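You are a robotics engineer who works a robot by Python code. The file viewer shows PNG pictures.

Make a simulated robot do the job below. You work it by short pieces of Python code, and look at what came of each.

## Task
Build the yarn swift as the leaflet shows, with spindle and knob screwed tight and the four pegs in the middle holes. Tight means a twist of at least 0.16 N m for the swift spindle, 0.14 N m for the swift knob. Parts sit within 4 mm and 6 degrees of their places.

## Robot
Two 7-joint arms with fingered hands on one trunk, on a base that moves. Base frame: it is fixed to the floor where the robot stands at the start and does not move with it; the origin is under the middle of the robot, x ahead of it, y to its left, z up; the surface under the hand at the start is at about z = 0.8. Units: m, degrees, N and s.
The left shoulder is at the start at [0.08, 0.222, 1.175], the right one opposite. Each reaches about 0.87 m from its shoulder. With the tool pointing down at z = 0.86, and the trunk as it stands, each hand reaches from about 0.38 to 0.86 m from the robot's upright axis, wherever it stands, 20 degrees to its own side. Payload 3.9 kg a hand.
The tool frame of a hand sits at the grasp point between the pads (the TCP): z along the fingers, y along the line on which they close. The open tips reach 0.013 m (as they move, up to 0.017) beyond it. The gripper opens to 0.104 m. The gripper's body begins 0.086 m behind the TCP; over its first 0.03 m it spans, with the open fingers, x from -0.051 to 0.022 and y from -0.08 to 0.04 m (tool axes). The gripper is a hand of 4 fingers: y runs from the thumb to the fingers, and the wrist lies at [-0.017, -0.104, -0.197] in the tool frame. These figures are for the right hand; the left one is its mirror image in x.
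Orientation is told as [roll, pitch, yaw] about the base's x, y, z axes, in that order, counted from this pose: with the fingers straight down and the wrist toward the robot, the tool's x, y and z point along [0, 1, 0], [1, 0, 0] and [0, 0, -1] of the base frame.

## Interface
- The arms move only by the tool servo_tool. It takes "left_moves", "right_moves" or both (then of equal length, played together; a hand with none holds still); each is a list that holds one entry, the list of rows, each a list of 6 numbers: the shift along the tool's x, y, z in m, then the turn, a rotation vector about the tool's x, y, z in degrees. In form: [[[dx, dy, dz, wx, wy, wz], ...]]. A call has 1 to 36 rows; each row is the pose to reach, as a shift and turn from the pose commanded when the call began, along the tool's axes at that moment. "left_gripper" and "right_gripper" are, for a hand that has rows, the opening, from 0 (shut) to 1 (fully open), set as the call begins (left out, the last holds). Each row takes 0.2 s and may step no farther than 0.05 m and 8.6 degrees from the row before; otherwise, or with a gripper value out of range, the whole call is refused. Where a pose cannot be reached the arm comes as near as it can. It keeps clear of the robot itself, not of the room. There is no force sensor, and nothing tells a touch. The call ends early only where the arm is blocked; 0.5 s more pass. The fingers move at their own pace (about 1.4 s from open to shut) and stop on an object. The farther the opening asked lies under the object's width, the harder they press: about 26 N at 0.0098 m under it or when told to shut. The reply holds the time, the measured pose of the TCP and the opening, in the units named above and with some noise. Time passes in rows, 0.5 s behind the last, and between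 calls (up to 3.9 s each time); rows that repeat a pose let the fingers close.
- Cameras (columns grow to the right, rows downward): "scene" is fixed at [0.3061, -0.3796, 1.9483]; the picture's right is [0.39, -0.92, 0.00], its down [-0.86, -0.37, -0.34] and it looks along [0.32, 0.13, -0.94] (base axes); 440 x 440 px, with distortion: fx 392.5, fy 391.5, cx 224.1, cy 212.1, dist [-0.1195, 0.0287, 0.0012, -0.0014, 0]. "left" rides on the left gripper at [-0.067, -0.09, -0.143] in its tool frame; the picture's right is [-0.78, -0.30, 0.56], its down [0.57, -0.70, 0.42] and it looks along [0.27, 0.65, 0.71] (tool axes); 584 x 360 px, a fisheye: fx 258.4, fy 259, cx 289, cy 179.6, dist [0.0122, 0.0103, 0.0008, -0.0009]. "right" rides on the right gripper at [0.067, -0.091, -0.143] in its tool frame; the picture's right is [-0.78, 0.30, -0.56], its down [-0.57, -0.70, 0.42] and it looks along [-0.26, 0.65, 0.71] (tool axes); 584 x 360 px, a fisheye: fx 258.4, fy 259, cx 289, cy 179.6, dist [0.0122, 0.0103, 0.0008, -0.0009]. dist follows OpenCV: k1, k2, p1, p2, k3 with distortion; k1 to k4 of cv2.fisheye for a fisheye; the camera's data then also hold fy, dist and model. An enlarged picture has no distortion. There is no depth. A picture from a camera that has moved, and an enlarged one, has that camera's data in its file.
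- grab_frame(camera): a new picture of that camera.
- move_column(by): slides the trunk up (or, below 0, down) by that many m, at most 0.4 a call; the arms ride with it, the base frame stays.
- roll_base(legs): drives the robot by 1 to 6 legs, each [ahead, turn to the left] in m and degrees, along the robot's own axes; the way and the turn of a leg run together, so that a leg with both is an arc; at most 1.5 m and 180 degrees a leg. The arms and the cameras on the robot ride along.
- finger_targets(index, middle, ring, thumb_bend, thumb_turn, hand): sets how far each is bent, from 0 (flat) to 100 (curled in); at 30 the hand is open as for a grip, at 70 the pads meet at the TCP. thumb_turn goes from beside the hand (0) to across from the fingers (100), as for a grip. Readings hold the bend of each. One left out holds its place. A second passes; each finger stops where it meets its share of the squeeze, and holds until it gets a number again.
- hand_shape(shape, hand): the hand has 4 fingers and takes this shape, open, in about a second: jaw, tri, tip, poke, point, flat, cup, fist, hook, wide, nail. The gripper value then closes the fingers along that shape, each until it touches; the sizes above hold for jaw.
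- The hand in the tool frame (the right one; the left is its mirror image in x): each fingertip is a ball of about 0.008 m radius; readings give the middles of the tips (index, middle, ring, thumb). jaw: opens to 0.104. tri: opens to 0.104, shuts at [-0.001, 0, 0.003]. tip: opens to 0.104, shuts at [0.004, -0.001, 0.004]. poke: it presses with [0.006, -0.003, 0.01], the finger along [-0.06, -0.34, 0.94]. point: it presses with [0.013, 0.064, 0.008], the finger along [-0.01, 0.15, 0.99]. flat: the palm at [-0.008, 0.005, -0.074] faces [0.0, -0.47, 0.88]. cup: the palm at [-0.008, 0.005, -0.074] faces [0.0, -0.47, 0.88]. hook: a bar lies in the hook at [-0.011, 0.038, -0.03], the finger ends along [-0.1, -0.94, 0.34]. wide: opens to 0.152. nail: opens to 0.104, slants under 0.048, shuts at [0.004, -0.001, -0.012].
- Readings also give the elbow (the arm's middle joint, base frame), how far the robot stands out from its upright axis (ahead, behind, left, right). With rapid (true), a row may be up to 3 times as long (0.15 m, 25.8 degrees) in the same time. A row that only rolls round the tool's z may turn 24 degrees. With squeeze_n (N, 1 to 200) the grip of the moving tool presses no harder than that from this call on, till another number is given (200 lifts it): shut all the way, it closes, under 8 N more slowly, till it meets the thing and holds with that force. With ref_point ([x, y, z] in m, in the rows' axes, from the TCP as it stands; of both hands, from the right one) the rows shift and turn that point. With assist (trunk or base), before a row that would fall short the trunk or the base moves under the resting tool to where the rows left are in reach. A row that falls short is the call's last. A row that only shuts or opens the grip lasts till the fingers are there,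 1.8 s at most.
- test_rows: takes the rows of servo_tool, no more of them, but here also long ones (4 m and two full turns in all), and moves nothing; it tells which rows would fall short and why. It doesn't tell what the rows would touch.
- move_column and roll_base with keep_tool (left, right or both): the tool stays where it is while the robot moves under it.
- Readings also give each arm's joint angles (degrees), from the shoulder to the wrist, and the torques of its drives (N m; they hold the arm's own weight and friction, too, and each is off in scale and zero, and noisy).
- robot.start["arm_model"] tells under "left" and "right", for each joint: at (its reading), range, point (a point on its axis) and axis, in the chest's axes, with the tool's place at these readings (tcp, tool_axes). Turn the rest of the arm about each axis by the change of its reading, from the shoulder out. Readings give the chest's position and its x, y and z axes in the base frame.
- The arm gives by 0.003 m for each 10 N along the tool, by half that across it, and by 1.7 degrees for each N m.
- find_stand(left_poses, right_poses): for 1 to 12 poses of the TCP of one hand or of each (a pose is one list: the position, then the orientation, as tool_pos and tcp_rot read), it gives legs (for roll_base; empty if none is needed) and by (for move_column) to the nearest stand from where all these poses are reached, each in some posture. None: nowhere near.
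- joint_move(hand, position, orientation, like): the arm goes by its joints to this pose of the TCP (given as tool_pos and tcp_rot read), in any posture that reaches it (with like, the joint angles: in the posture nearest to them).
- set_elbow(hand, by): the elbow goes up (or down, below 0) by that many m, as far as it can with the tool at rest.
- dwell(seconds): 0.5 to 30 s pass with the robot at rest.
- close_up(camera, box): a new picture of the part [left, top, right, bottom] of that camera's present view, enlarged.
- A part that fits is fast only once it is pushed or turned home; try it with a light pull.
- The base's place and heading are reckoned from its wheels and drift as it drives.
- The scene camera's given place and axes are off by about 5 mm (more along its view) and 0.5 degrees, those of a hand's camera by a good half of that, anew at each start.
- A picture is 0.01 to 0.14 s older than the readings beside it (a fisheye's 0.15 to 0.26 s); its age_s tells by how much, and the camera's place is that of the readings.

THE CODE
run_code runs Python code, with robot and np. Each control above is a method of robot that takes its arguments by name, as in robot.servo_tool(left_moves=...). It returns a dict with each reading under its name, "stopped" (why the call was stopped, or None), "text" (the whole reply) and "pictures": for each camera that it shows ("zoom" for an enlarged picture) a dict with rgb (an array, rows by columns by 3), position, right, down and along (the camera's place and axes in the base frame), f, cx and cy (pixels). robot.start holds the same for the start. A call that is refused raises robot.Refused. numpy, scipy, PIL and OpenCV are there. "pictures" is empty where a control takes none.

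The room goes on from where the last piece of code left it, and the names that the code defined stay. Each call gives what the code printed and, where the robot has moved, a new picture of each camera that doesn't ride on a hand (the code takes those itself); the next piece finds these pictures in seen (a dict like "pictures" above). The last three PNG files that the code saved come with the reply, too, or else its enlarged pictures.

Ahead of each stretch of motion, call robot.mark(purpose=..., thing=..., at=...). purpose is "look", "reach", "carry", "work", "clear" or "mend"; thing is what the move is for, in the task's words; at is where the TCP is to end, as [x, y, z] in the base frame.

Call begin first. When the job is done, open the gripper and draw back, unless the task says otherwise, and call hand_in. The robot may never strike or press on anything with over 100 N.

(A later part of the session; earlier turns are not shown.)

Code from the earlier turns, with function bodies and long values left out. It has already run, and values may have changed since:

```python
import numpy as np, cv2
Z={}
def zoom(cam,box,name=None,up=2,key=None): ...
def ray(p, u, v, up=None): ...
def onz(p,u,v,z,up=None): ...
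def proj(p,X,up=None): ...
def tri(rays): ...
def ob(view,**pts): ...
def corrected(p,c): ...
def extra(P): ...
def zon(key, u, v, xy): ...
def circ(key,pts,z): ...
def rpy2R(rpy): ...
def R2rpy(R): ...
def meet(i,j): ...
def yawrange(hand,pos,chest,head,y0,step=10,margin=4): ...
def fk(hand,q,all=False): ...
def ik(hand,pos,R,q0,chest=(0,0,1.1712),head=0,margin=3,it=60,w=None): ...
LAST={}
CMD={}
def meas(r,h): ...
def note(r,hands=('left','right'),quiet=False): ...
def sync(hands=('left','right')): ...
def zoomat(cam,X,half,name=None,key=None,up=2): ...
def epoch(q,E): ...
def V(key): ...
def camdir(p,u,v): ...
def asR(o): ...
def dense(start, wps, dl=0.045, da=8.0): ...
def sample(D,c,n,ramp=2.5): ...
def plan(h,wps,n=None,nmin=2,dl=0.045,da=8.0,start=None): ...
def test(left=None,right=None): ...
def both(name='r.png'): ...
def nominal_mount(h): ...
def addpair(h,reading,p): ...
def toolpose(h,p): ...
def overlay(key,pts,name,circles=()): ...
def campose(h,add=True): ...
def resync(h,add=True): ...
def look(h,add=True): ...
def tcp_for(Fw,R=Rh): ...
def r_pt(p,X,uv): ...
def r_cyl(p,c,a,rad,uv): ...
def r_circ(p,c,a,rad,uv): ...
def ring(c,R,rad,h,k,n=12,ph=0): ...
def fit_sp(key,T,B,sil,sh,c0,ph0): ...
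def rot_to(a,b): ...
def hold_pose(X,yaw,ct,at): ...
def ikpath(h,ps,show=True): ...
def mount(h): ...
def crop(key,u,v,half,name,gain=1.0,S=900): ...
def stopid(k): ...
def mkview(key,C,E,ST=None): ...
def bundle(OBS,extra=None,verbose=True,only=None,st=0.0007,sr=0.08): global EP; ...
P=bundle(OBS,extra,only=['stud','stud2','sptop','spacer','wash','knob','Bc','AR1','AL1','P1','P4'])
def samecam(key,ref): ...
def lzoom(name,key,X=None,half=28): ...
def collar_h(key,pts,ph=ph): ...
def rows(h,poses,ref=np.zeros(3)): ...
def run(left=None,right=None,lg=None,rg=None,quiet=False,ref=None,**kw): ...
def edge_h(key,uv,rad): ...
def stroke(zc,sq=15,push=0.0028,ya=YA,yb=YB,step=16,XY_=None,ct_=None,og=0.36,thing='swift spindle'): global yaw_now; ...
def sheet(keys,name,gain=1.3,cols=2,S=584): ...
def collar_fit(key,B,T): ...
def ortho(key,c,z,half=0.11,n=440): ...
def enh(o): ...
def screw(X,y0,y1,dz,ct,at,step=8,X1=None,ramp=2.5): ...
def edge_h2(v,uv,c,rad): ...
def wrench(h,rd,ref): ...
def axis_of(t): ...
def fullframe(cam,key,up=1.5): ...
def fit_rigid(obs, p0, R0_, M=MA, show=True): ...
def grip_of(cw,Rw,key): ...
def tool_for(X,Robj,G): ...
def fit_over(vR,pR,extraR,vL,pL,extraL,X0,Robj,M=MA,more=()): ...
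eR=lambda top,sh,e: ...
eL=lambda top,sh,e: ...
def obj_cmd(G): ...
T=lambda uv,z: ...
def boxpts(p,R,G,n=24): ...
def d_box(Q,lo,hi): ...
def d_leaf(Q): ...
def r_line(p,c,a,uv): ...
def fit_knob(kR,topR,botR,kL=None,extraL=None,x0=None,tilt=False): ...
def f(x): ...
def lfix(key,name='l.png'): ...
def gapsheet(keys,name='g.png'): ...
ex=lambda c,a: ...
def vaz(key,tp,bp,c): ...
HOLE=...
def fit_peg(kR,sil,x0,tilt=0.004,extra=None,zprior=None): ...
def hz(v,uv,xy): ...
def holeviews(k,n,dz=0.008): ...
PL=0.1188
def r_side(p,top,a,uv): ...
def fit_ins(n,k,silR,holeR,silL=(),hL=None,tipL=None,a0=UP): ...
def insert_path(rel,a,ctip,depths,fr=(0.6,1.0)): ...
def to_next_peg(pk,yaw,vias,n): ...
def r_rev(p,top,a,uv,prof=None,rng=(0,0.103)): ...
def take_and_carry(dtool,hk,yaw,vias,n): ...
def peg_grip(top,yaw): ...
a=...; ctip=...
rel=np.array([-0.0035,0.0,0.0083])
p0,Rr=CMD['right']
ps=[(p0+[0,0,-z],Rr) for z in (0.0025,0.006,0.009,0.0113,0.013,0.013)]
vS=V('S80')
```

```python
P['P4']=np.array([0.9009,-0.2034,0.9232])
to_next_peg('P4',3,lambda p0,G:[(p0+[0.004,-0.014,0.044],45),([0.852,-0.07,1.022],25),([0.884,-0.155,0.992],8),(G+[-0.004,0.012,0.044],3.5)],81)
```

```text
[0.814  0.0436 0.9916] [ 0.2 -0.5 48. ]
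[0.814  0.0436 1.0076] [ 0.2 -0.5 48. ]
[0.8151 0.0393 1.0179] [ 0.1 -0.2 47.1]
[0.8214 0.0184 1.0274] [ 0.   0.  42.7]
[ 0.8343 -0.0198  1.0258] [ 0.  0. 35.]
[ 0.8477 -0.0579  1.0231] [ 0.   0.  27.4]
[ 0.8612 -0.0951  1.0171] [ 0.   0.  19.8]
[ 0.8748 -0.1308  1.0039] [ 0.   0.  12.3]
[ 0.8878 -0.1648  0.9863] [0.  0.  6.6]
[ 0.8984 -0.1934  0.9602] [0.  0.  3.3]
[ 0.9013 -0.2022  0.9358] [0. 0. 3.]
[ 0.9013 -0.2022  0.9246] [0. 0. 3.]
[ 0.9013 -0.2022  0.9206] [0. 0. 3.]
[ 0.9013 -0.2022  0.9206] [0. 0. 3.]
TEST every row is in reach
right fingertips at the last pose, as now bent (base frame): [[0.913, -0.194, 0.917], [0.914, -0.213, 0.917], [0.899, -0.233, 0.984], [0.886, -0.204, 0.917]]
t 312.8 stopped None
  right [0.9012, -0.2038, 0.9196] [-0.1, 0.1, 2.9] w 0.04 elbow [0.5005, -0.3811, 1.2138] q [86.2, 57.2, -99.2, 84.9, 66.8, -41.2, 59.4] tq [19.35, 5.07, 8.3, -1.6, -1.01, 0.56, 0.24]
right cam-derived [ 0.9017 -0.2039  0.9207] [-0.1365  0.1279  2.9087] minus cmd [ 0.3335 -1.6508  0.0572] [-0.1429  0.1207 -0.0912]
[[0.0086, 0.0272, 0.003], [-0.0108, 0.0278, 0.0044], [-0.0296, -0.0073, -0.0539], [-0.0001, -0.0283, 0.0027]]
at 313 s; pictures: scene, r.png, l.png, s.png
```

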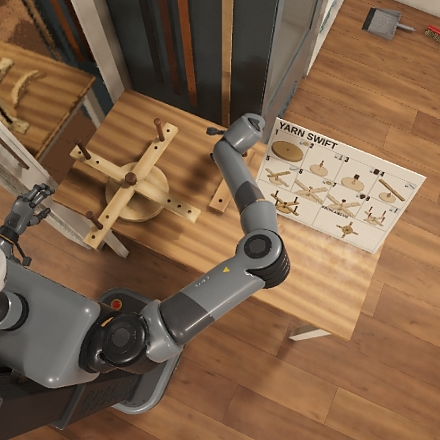

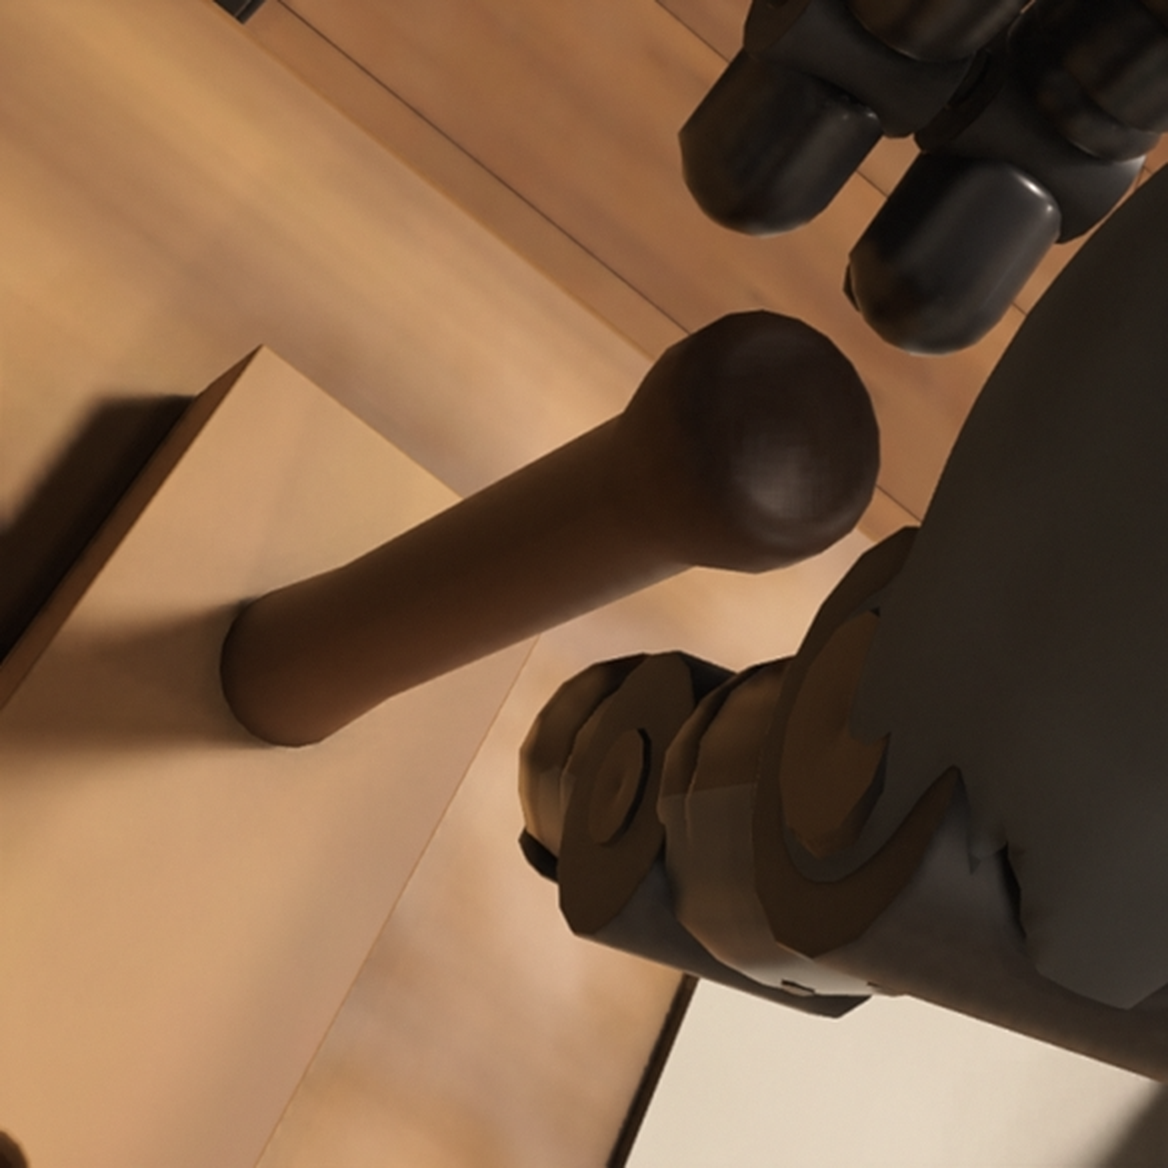

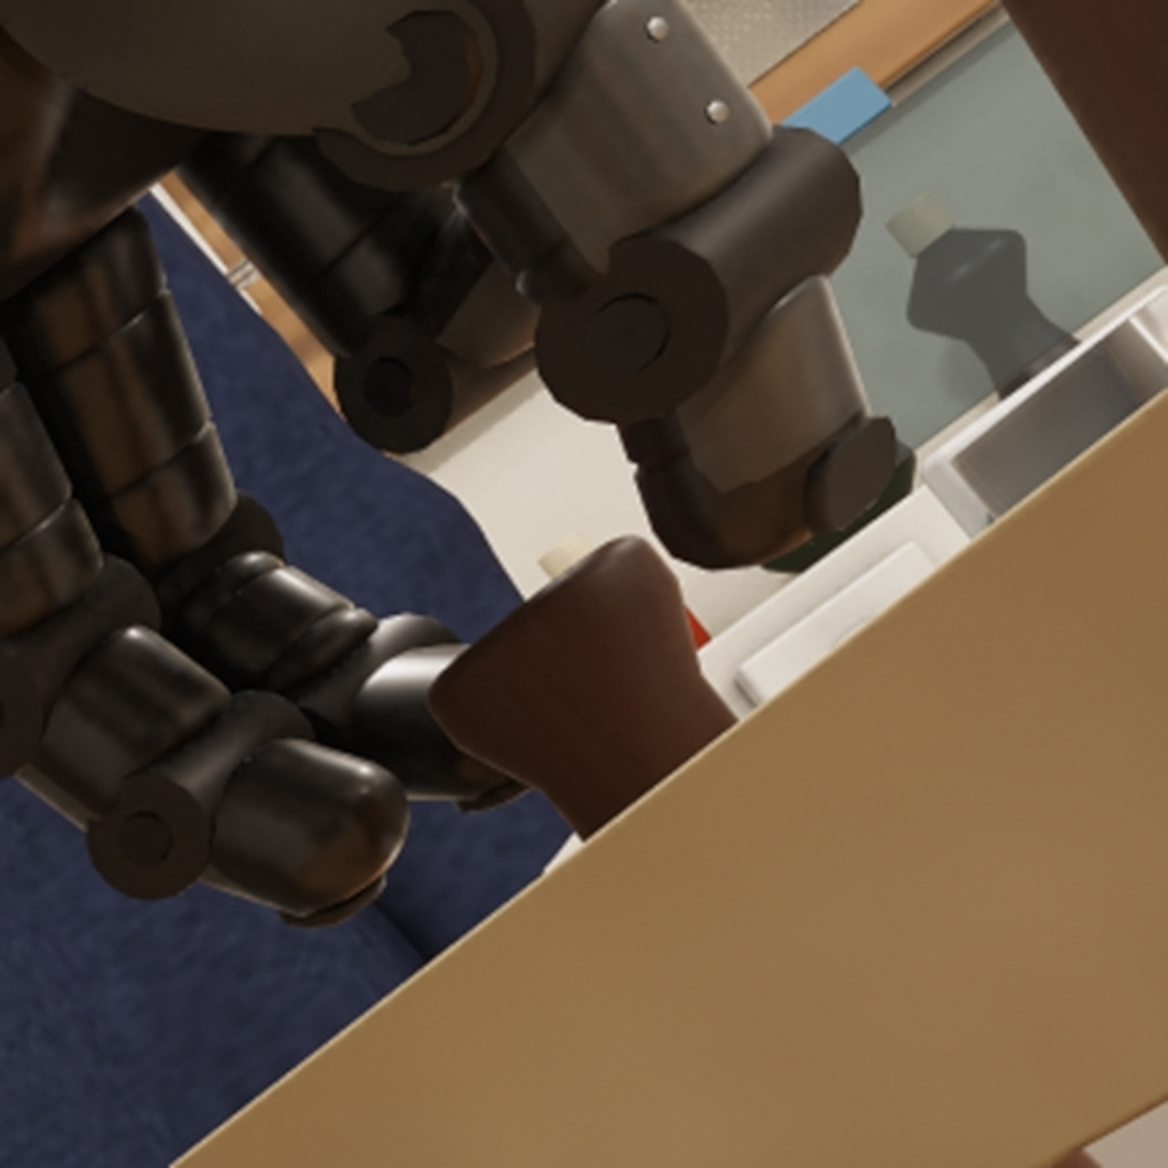

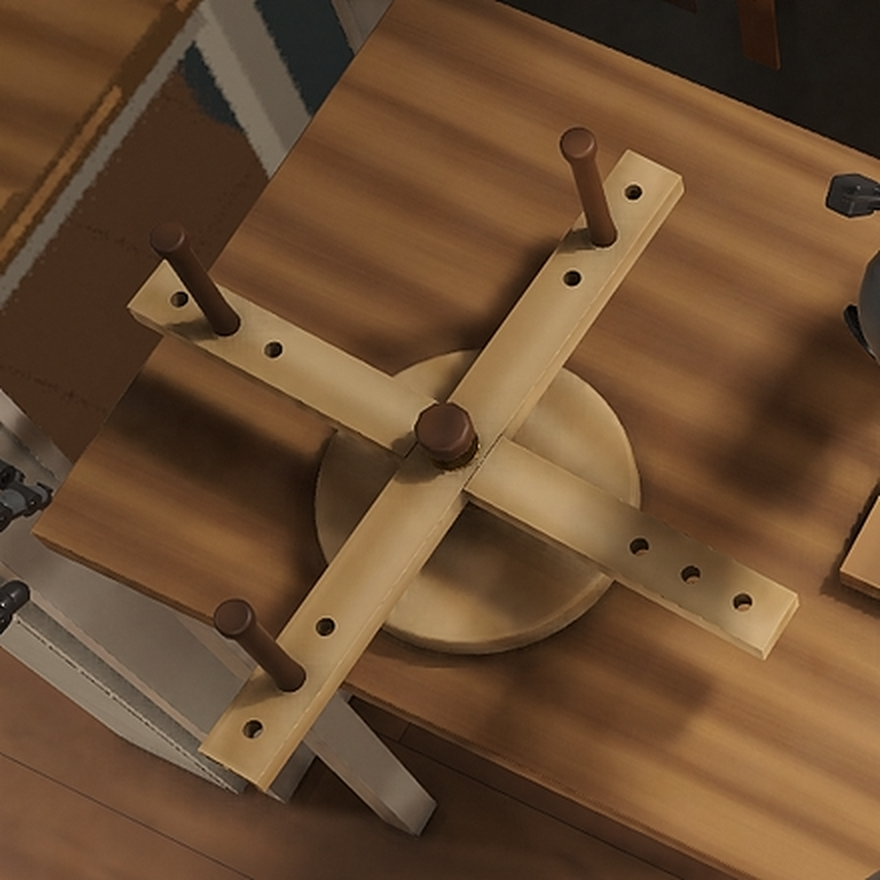

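```python
sil=[(255,601),(230,625),(221,670),(235,715),(265,741),(300,747),(322,742),(345,567),(480,491),(615,418),(390,698),(530,637),(680,574),(655,365),(700,330),(760,310),(810,325),(855,365),(880,440),(872,500),(830,547),(760,573)]
_=fit_peg('R81',sil,P['P4'],zprior=(0.9238,0.0006))
X=onz(V('S81'),691,574.5,0.8885); print(X,(X-HOLE['R'])*1000); HOLE['R']=X
```

```text
res [-0.2  1.5 -0.2 -0.1 -0.1 -0.1  0.6 -0.7  0.5 -0.1 -0.4  0.2  1.1  0.5
 -0.   0.5 -0.   1.1 -0.2  0.  -0.3  0.7  0.3  0.2  0.   0.   0.   1.2]
top [ 0.9021 -0.2027  0.9245] tilt [0.0752 0.0557] in tool [ 0.0011  0.0005 -0.0039] [-0.0015 -0.0009 -1.    ] sd [0.3942 0.264  0.5396 2.3462 1.6855]
[ 0.6323 -0.1033  0.8885] [-1.3533 -0.0016  0.    ]
at 313 s; pictures: none, as the robot has not moved
```

```python
CT0=np.array([-0.0028,0.003,0.1145]); AP0=np.array([0.014,-0.024,-1.]); AP0/=np.linalg.norm(AP0)
take_and_carry([0.0021,0,0.0002],'R',72,lambda p1,pe,Re:[(p1+[-0.008,0.006,0.058],5),([0.84,-0.168,1.02],19),([0.75,-0.135,1.037],44),(pe+[0.025,-0.007,0.022],68)],82)
```

```text
[ 0.9012 -0.2001  0.9224] [0. 0. 3.]
[ 0.9012 -0.2001  0.9274] [0. 0. 3.]
[ 0.9012 -0.2001  0.9344] [0. 0. 3.]
[ 0.9012 -0.2001  0.9444] [0. 0. 3.]
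[ 0.9003 -0.199   0.9551] [0.  0.  3.2]
[ 0.8928 -0.1938  0.9794] [0.  0.  5.1]
[ 0.8674 -0.1805  1.0057] [ 0.   0.  11.7]
[ 0.8379 -0.1671  1.0207] [ 0.   0.  19.6]
[ 0.8096 -0.1557  1.0289] [ 0.   0.  27.4]
[ 0.7817 -0.1455  1.0345] [ 0.   0.  35.3]
[ 0.7533 -0.136   1.037 ] [ 0.   0.  43.1]
[ 0.7247 -0.1276  1.0366] [ 0.  0. 51.]
[ 0.696  -0.1201  1.0353] [ 0.   0.  58.8]
[ 0.6637 -0.1117  1.0324] [ 0.   0.  66.7]
[ 0.6403 -0.1053  1.0239] [ 0.4  0.7 70.8]
[ 0.6319 -0.1029  1.0176] [ 0.8  1.4 72. ]
[ 0.6319 -0.1029  1.0106] [ 0.8  1.4 72. ]
[ 0.6319 -0.1029  1.0096] [ 0.8  1.4 72. ]
[ 0.6319 -0.1029  1.0096] [ 0.8  1.4 72. ]
TEST every row is in reach
right fingertips at the last pose, as now bent (base frame): [[0.631, -0.076, 1.006], [0.65, -0.081, 1.004], [0.659, -0.119, 1.063], [0.623, -0.131, 1.007]]
t 314.3 stopped None
  right [0.9009, -0.2013, 0.9191] [-0.1, 0.1, 2.9] w 0.0144 elbow [0.4981, -0.3811, 1.2182] q [86.1, 57.1, -99.1, 85.0, 66.5, -41.4, 59.8] tq [19.33, 5.1, 8.38, -1.61, -0.93, 0.5, 0.21]
[[0.0084, 0.0138, 0.0038], [-0.0106, 0.0146, 0.0037], [-0.0296, -0.0073, -0.0539], [-0.0004, -0.0192, 0.0032]]
t 318.3 stopped None
  right [0.6314, -0.1025, 1.0089] [0.7, 1.5, 71.9] w 0.014 elbow [0.3936, -0.4634, 1.2752] q [89.6, 86.1, -83.1, 133.1, 109.5, -44.4, -11.4] tq [12.5, 2.31, 7.84, -1.45, -0.6, 0.77, 0.2]
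right cam-derived [ 0.6319 -0.1038  1.0091] [ 0.8105  1.4541 71.8855] minus cmd [ 0.0244 -0.9112 -0.4632] [-0.0728  0.0326 -0.1243]
[[0.0076, 0.012, 0.0036], [-0.0106, 0.0118, 0.0032], [-0.0301, -0.004, -0.0644], [-0.0009, -0.0152, 0.0022]]
at 318 s; pictures: scene, r.png, l.png, s.png
```

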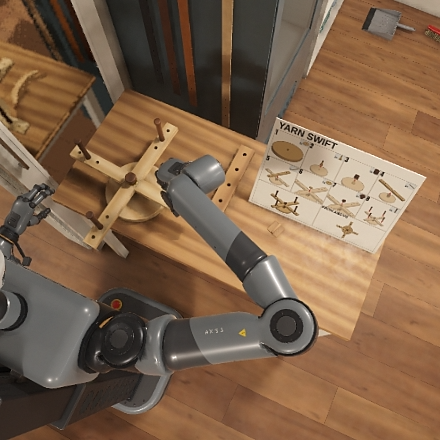

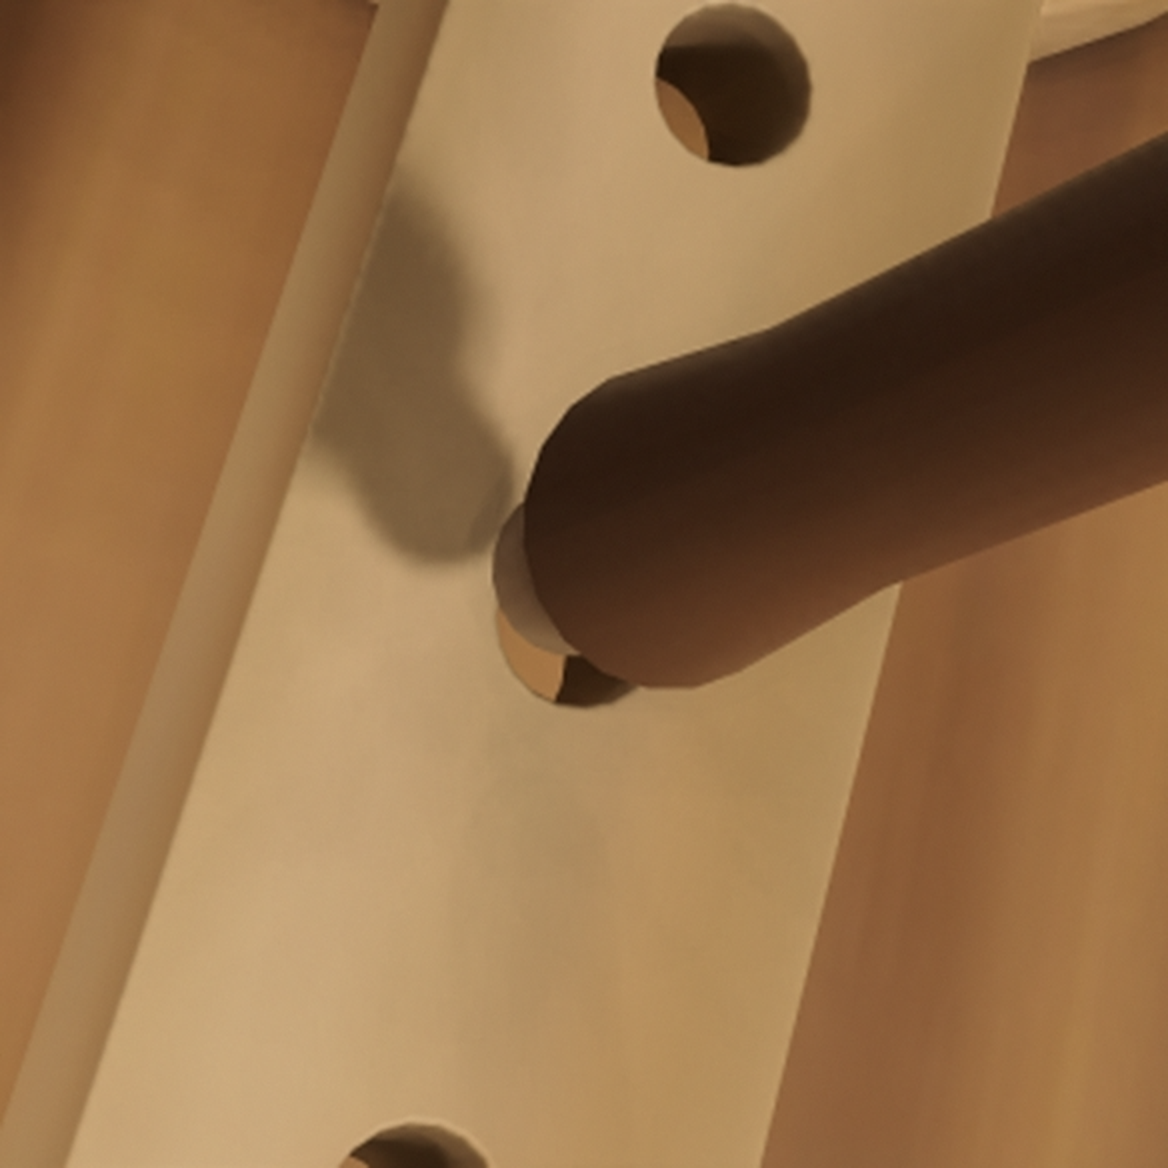

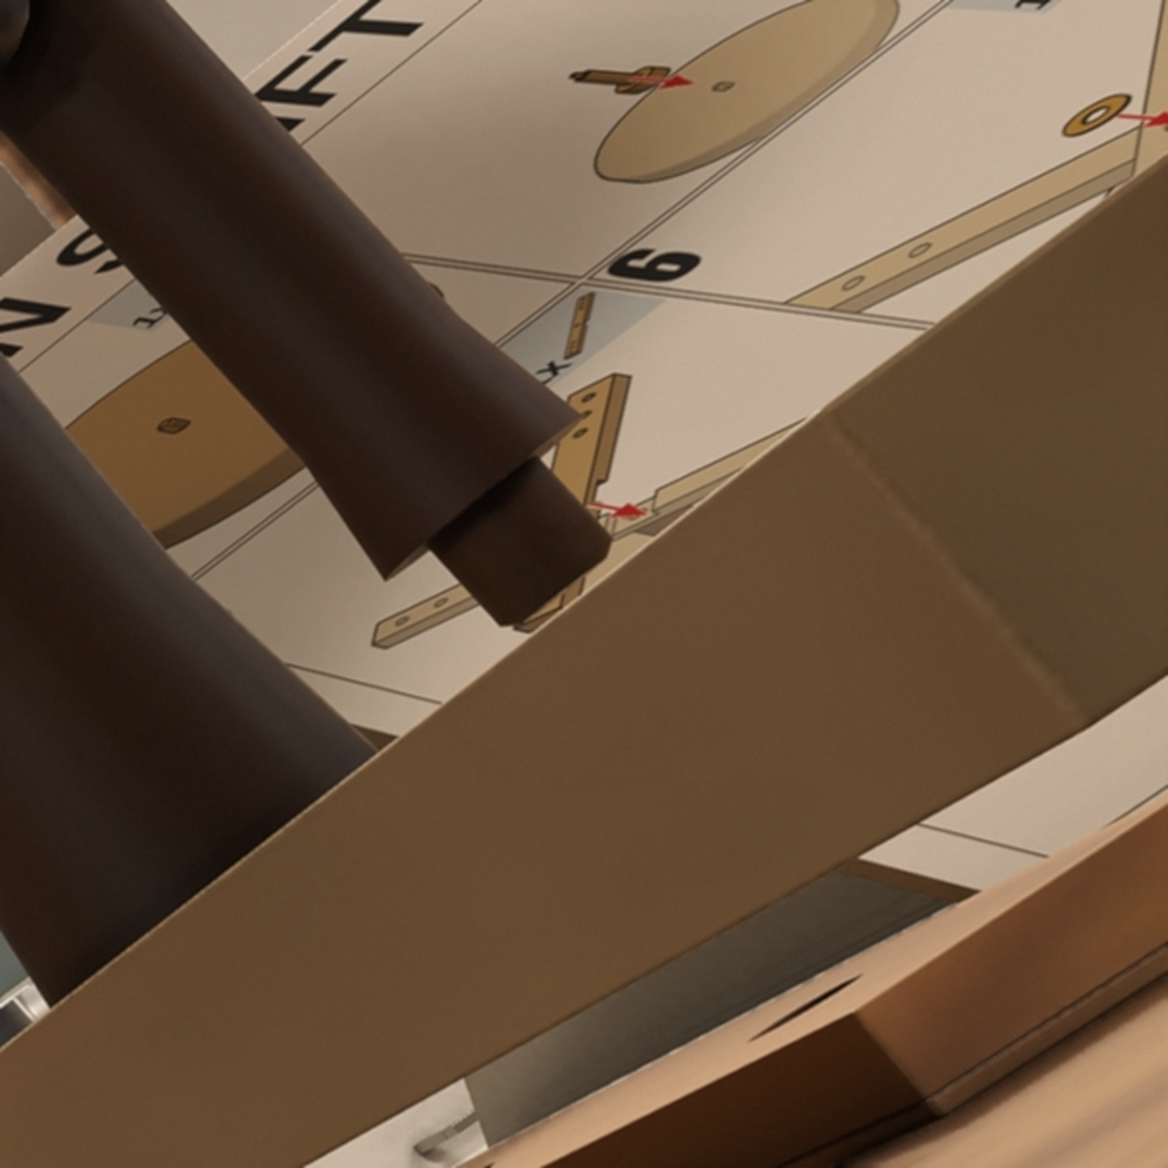

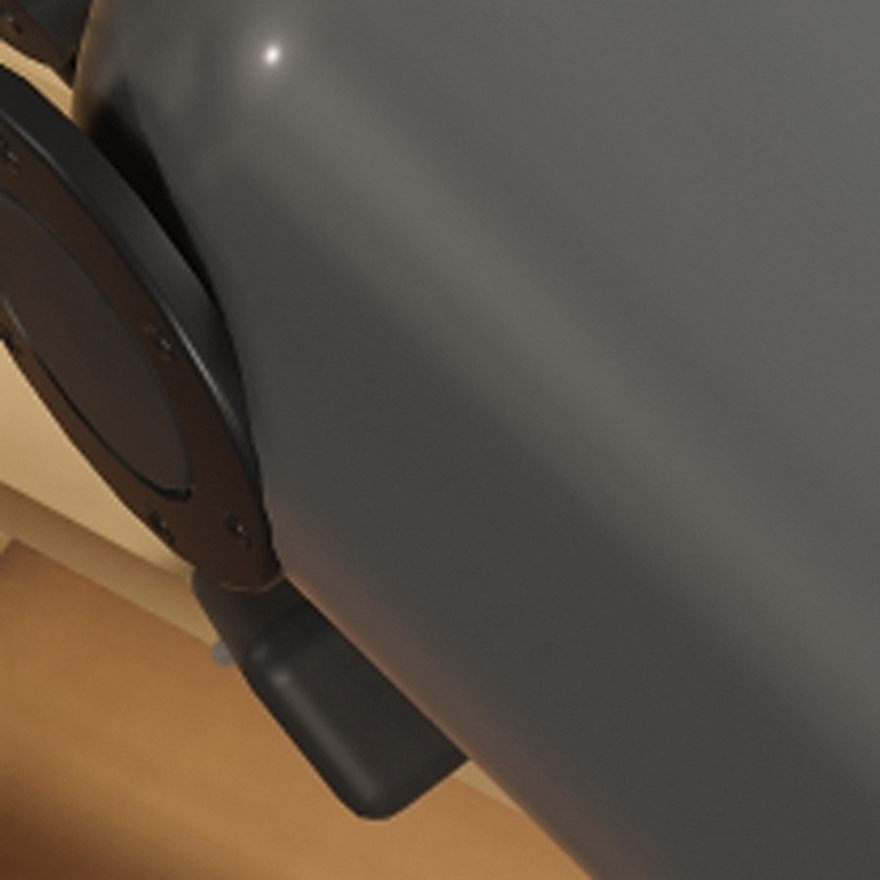

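```python
vL=V('L82'); xy=HOLE['R'][:2]
zt=hz(vL,(563,589),xy); za=hz(vL,(575,603),np.array([0.45,0.101])); print(zt,za)
silR=[(522,505),(498,540),(494,585),(510,622),(540,648),(570,656),(612,378),(570,410),(540,455),(610,673),(650,688),(700,686),(772,328),(990,218),(1160,137),(885,586),(1020,535),(1160,483)]
holeR=[(496,615),(503,655),(525,688),(555,704),(590,708),(620,698),(637,687)]
rel,a,ctip,apeg=fit_ins(82,'R',silR,holeR,silL=[(435,556),(495,620),(548,470),(605,533),(310,472),(383,575),(460,318),(578,410),(80,218),(245,75)],hL=(zt[0]-0.8899,0.0006),tipL=(563,589))
print('top in tool',ctip+PL*apeg,rel)
```

```text
(np.float64(0.8995), np.float64(-0.0011)) (np.float64(0.89), np.float64(-0.0035))
res [-0.1  0.3  0.2 -0.2 -0.1  0.3  0.4 -0.2 -0.3 -0.3  0.3  0.1 -0.2  0.8
 -0.2 -0.3 -0.   0.5 -0.2  0.   0.4 -0.2 -0.1 -0.2  0.1  0.8  0.2 -0.3
 -0.6  0.2 -0.7 -0.2  1.   1.5  3.5  0.5  0.4 -0.   0.2  1.4  0.6  0.6
  0.   0.2]
tip [ 0.6289 -0.1043  0.8982] tilt [1.75   0.1001] [0.1734 0.1286] hole [ 0.6338 -0.1042] rel [-4.9115 -0.085 ] sd [0.2162 0.1627] dl [0.3566 2.739  1.2128] in tool [0.0011 0.0014 0.1109] [-0.0143 -0.0142 -0.9998]
top in tool [-0.0006 -0.0003 -0.0079] [-0.0049 -0.0001  0.0097]
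at 318 s; pictures: none, as the robot has not moved
```

```python
pos,R=toolpose('right',Z['R82'])
zoomat('left',pos+[0,0,-0.005],14,'l.png','L82b')
zoomat('right',pos+[0,0,-0.04],70,'r.png','R82b')
```

```text
at 318 s; pictures: l.png, r.png
```

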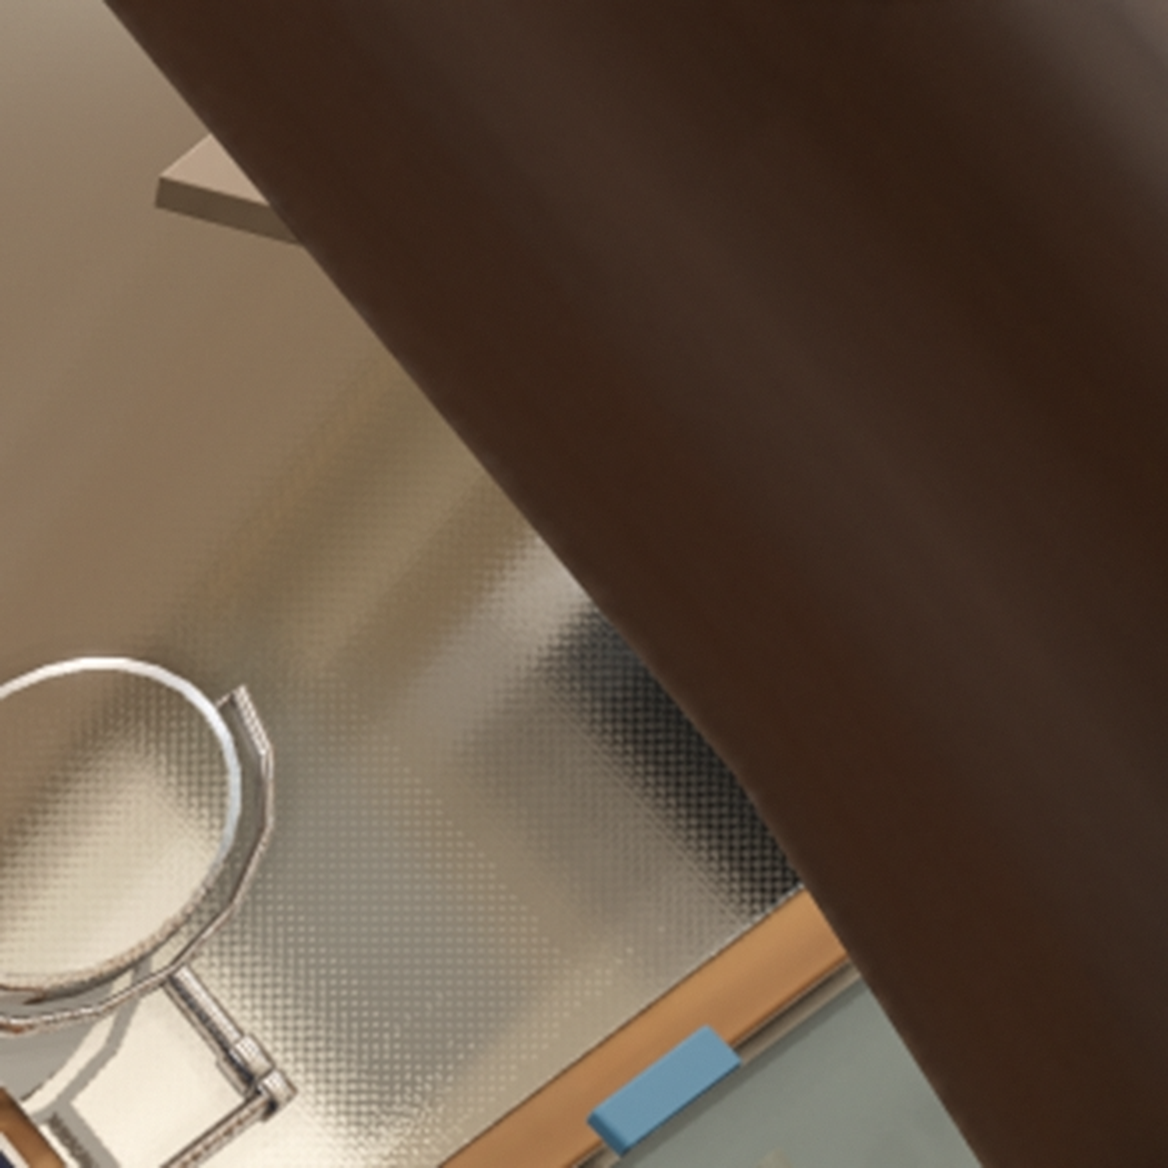

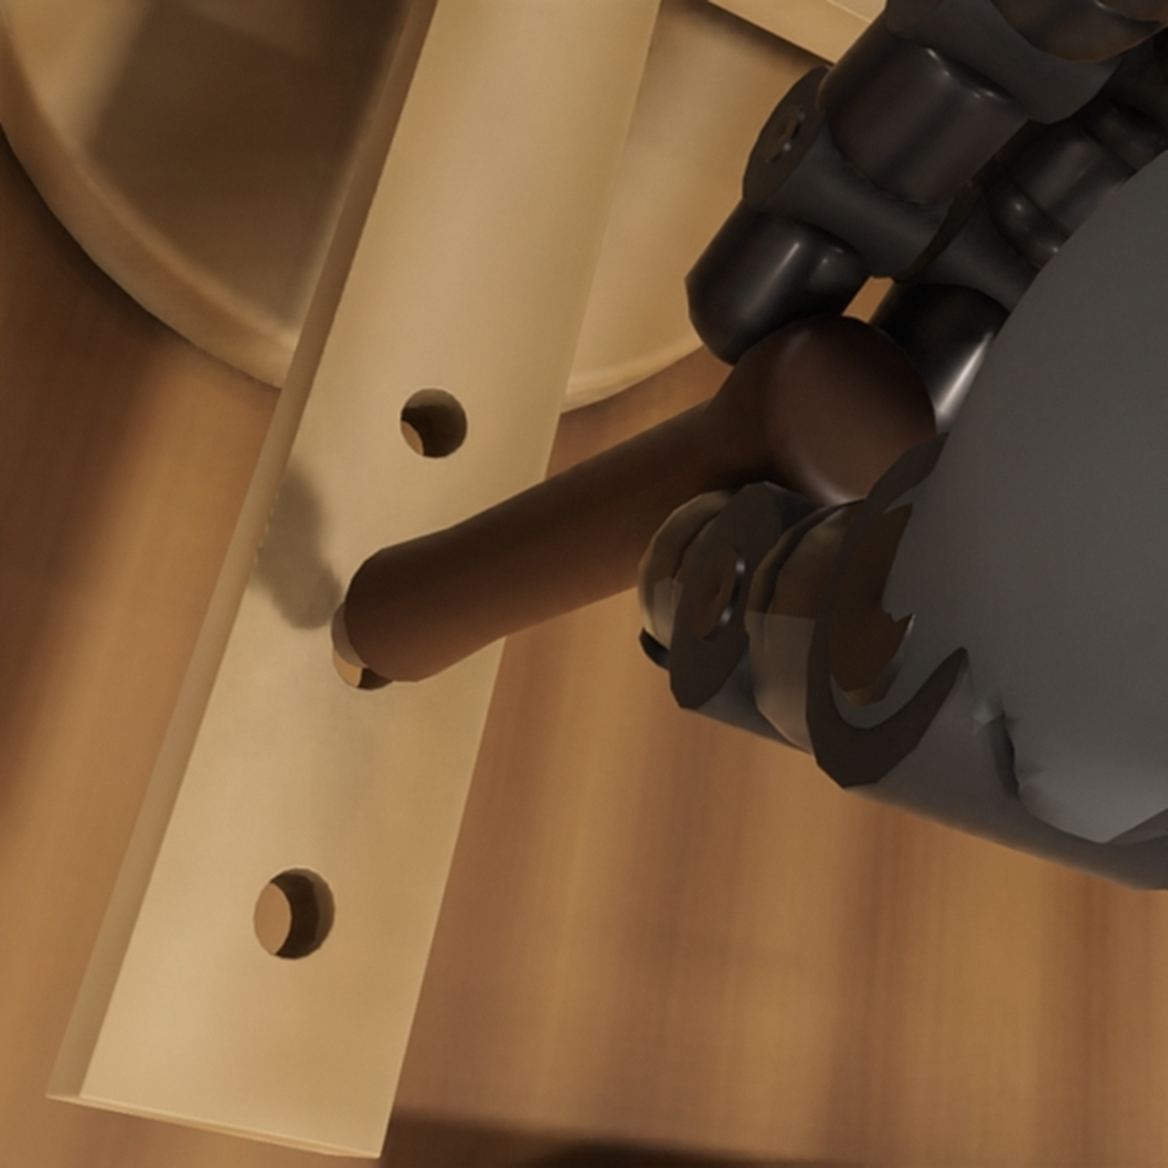

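```python
rel=np.array([-0.0045,0.0002,0.0087]); ctip=ctip+[-0.0003,0.0004,0.001]
ps=insert_path(rel,a,ctip,[0.0075,0.0057,0.0037,0.001,-0.002,-0.0045,-0.005],fr=(0.45,0.9,1.0))
robot.mark(purpose='carry',thing='swift peg',at=[float(x) for x in ps[-1][0]])
r=run(None,ps,ref=ctip); look('right')
zoomat('right',HOLE['R']+[0,0,0.008],22,'r.png','R83'); zoomat('left',HOLE['R']+[0,0,0.016],24,'l.png','L83')
```

```text
t 319.9 stopped None
  right [0.6328, -0.1051, 0.9963] [-0.7, 0.7, 71.8] w 0.014 elbow [0.3891, -0.4668, 1.2711] q [90.2, 86.5, -86.7, 134.3, 105.8, -40.9, -10.9] tq [12.07, 2.78, 7.72, -1.11, -0.68, 0.82, 0.16]
right cam-derived [ 0.6329 -0.1048  0.9967] [-0.6764  0.6524 71.808 ] minus cmd [-0.1037 -1.5413  0.7812] [ 0.13    0.1202 -0.1733]
at 320 s; pictures: scene, r.png, l.png
```

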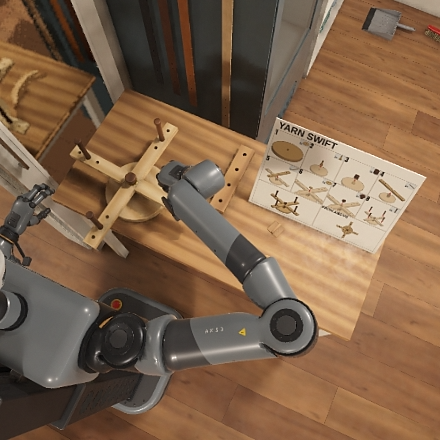

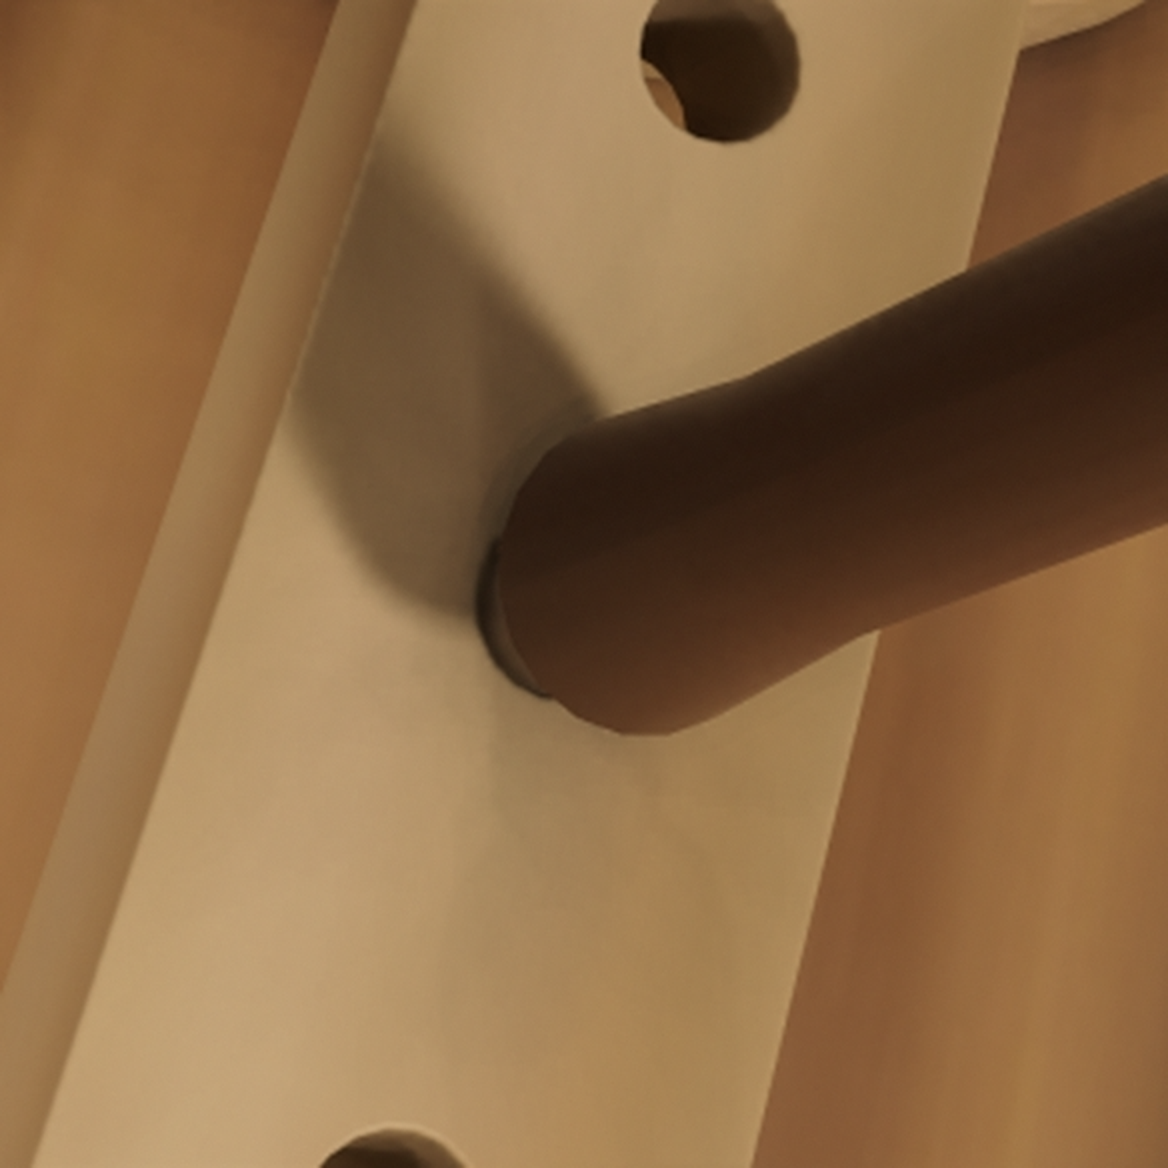

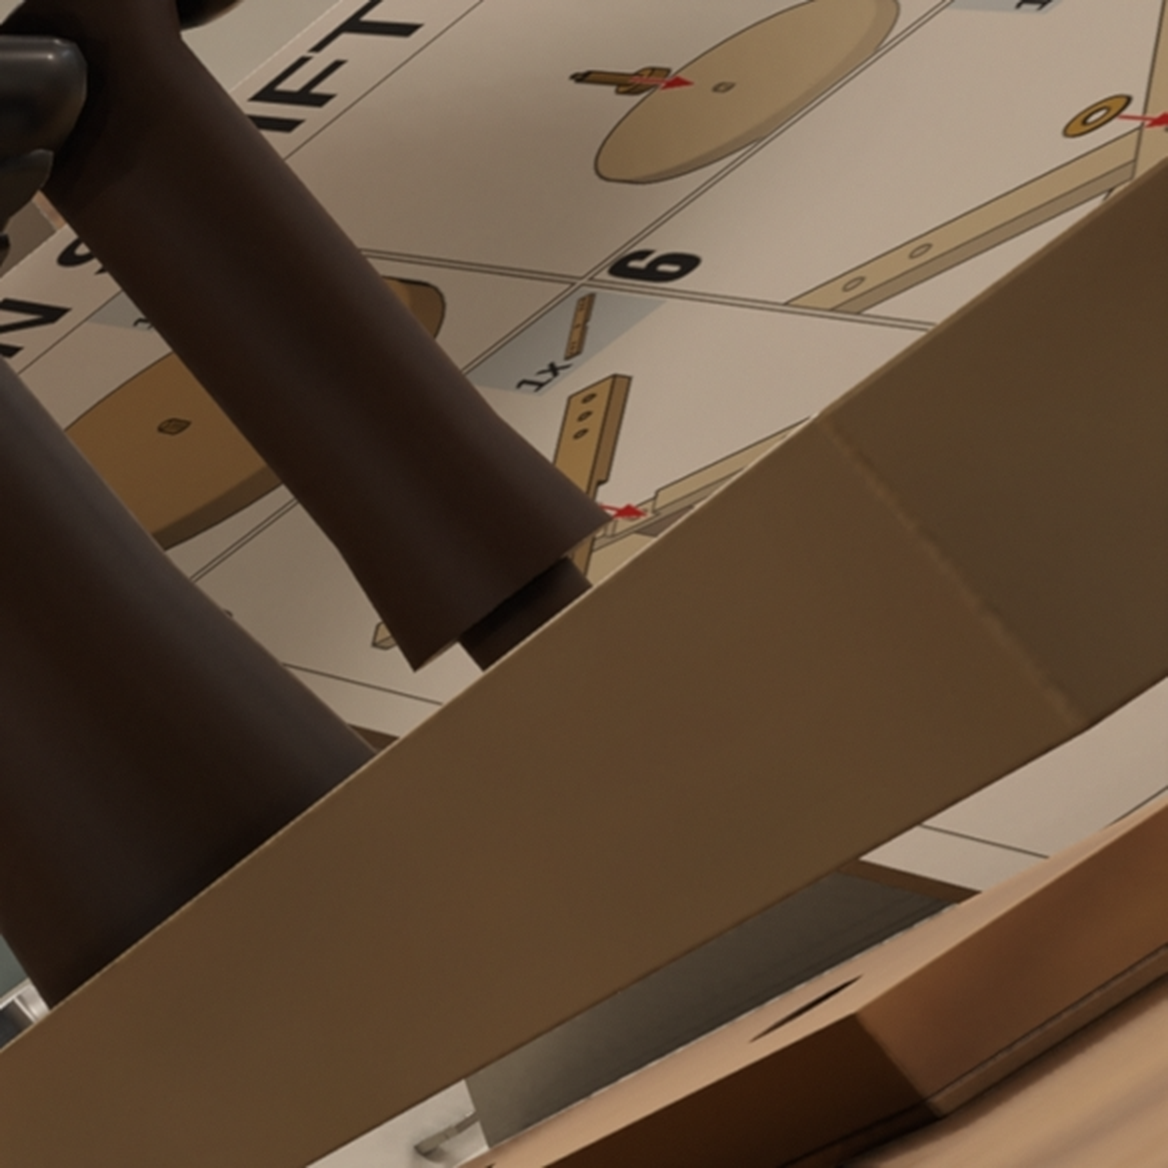

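```python
p0,Rr=CMD['right']
ps=[(p0+[0,0,-z],Rr) for z in (0.0025,0.006,0.0093,0.0118,0.0137,0.0137)]
robot.mark(purpose='work',thing='swift peg',at=[float(x) for x in ps[-1][0]])
r=run(None,ps); look('right')
zoomat('right',HOLE['R']+[0,0,0.008],22,'r.png','R84'); zoomat('left',HOLE['R']+[0,0,0.016],24,'l.png','L84')
```

```text
t 321.1 stopped None
  right [0.6316, -0.1038, 0.9832] [-0.7, 0.7, 71.8] w 0.014 elbow [0.3903, -0.464, 1.2679] q [88.8, 85.7, -87.7, 134.4, 103.2, -39.4, -10.2] tq [11.91, 2.35, 7.59, -1.16, -0.63, 0.79, 0.16]
right cam-derived [ 0.6318 -0.1048  0.9821] [-0.7772  0.6883 71.8867] minus cmd [-1.1805 -1.4753 -0.0536] [ 0.0646  0.0355 -0.0935]
at 321 s; pictures: scene, r.png, l.png
```

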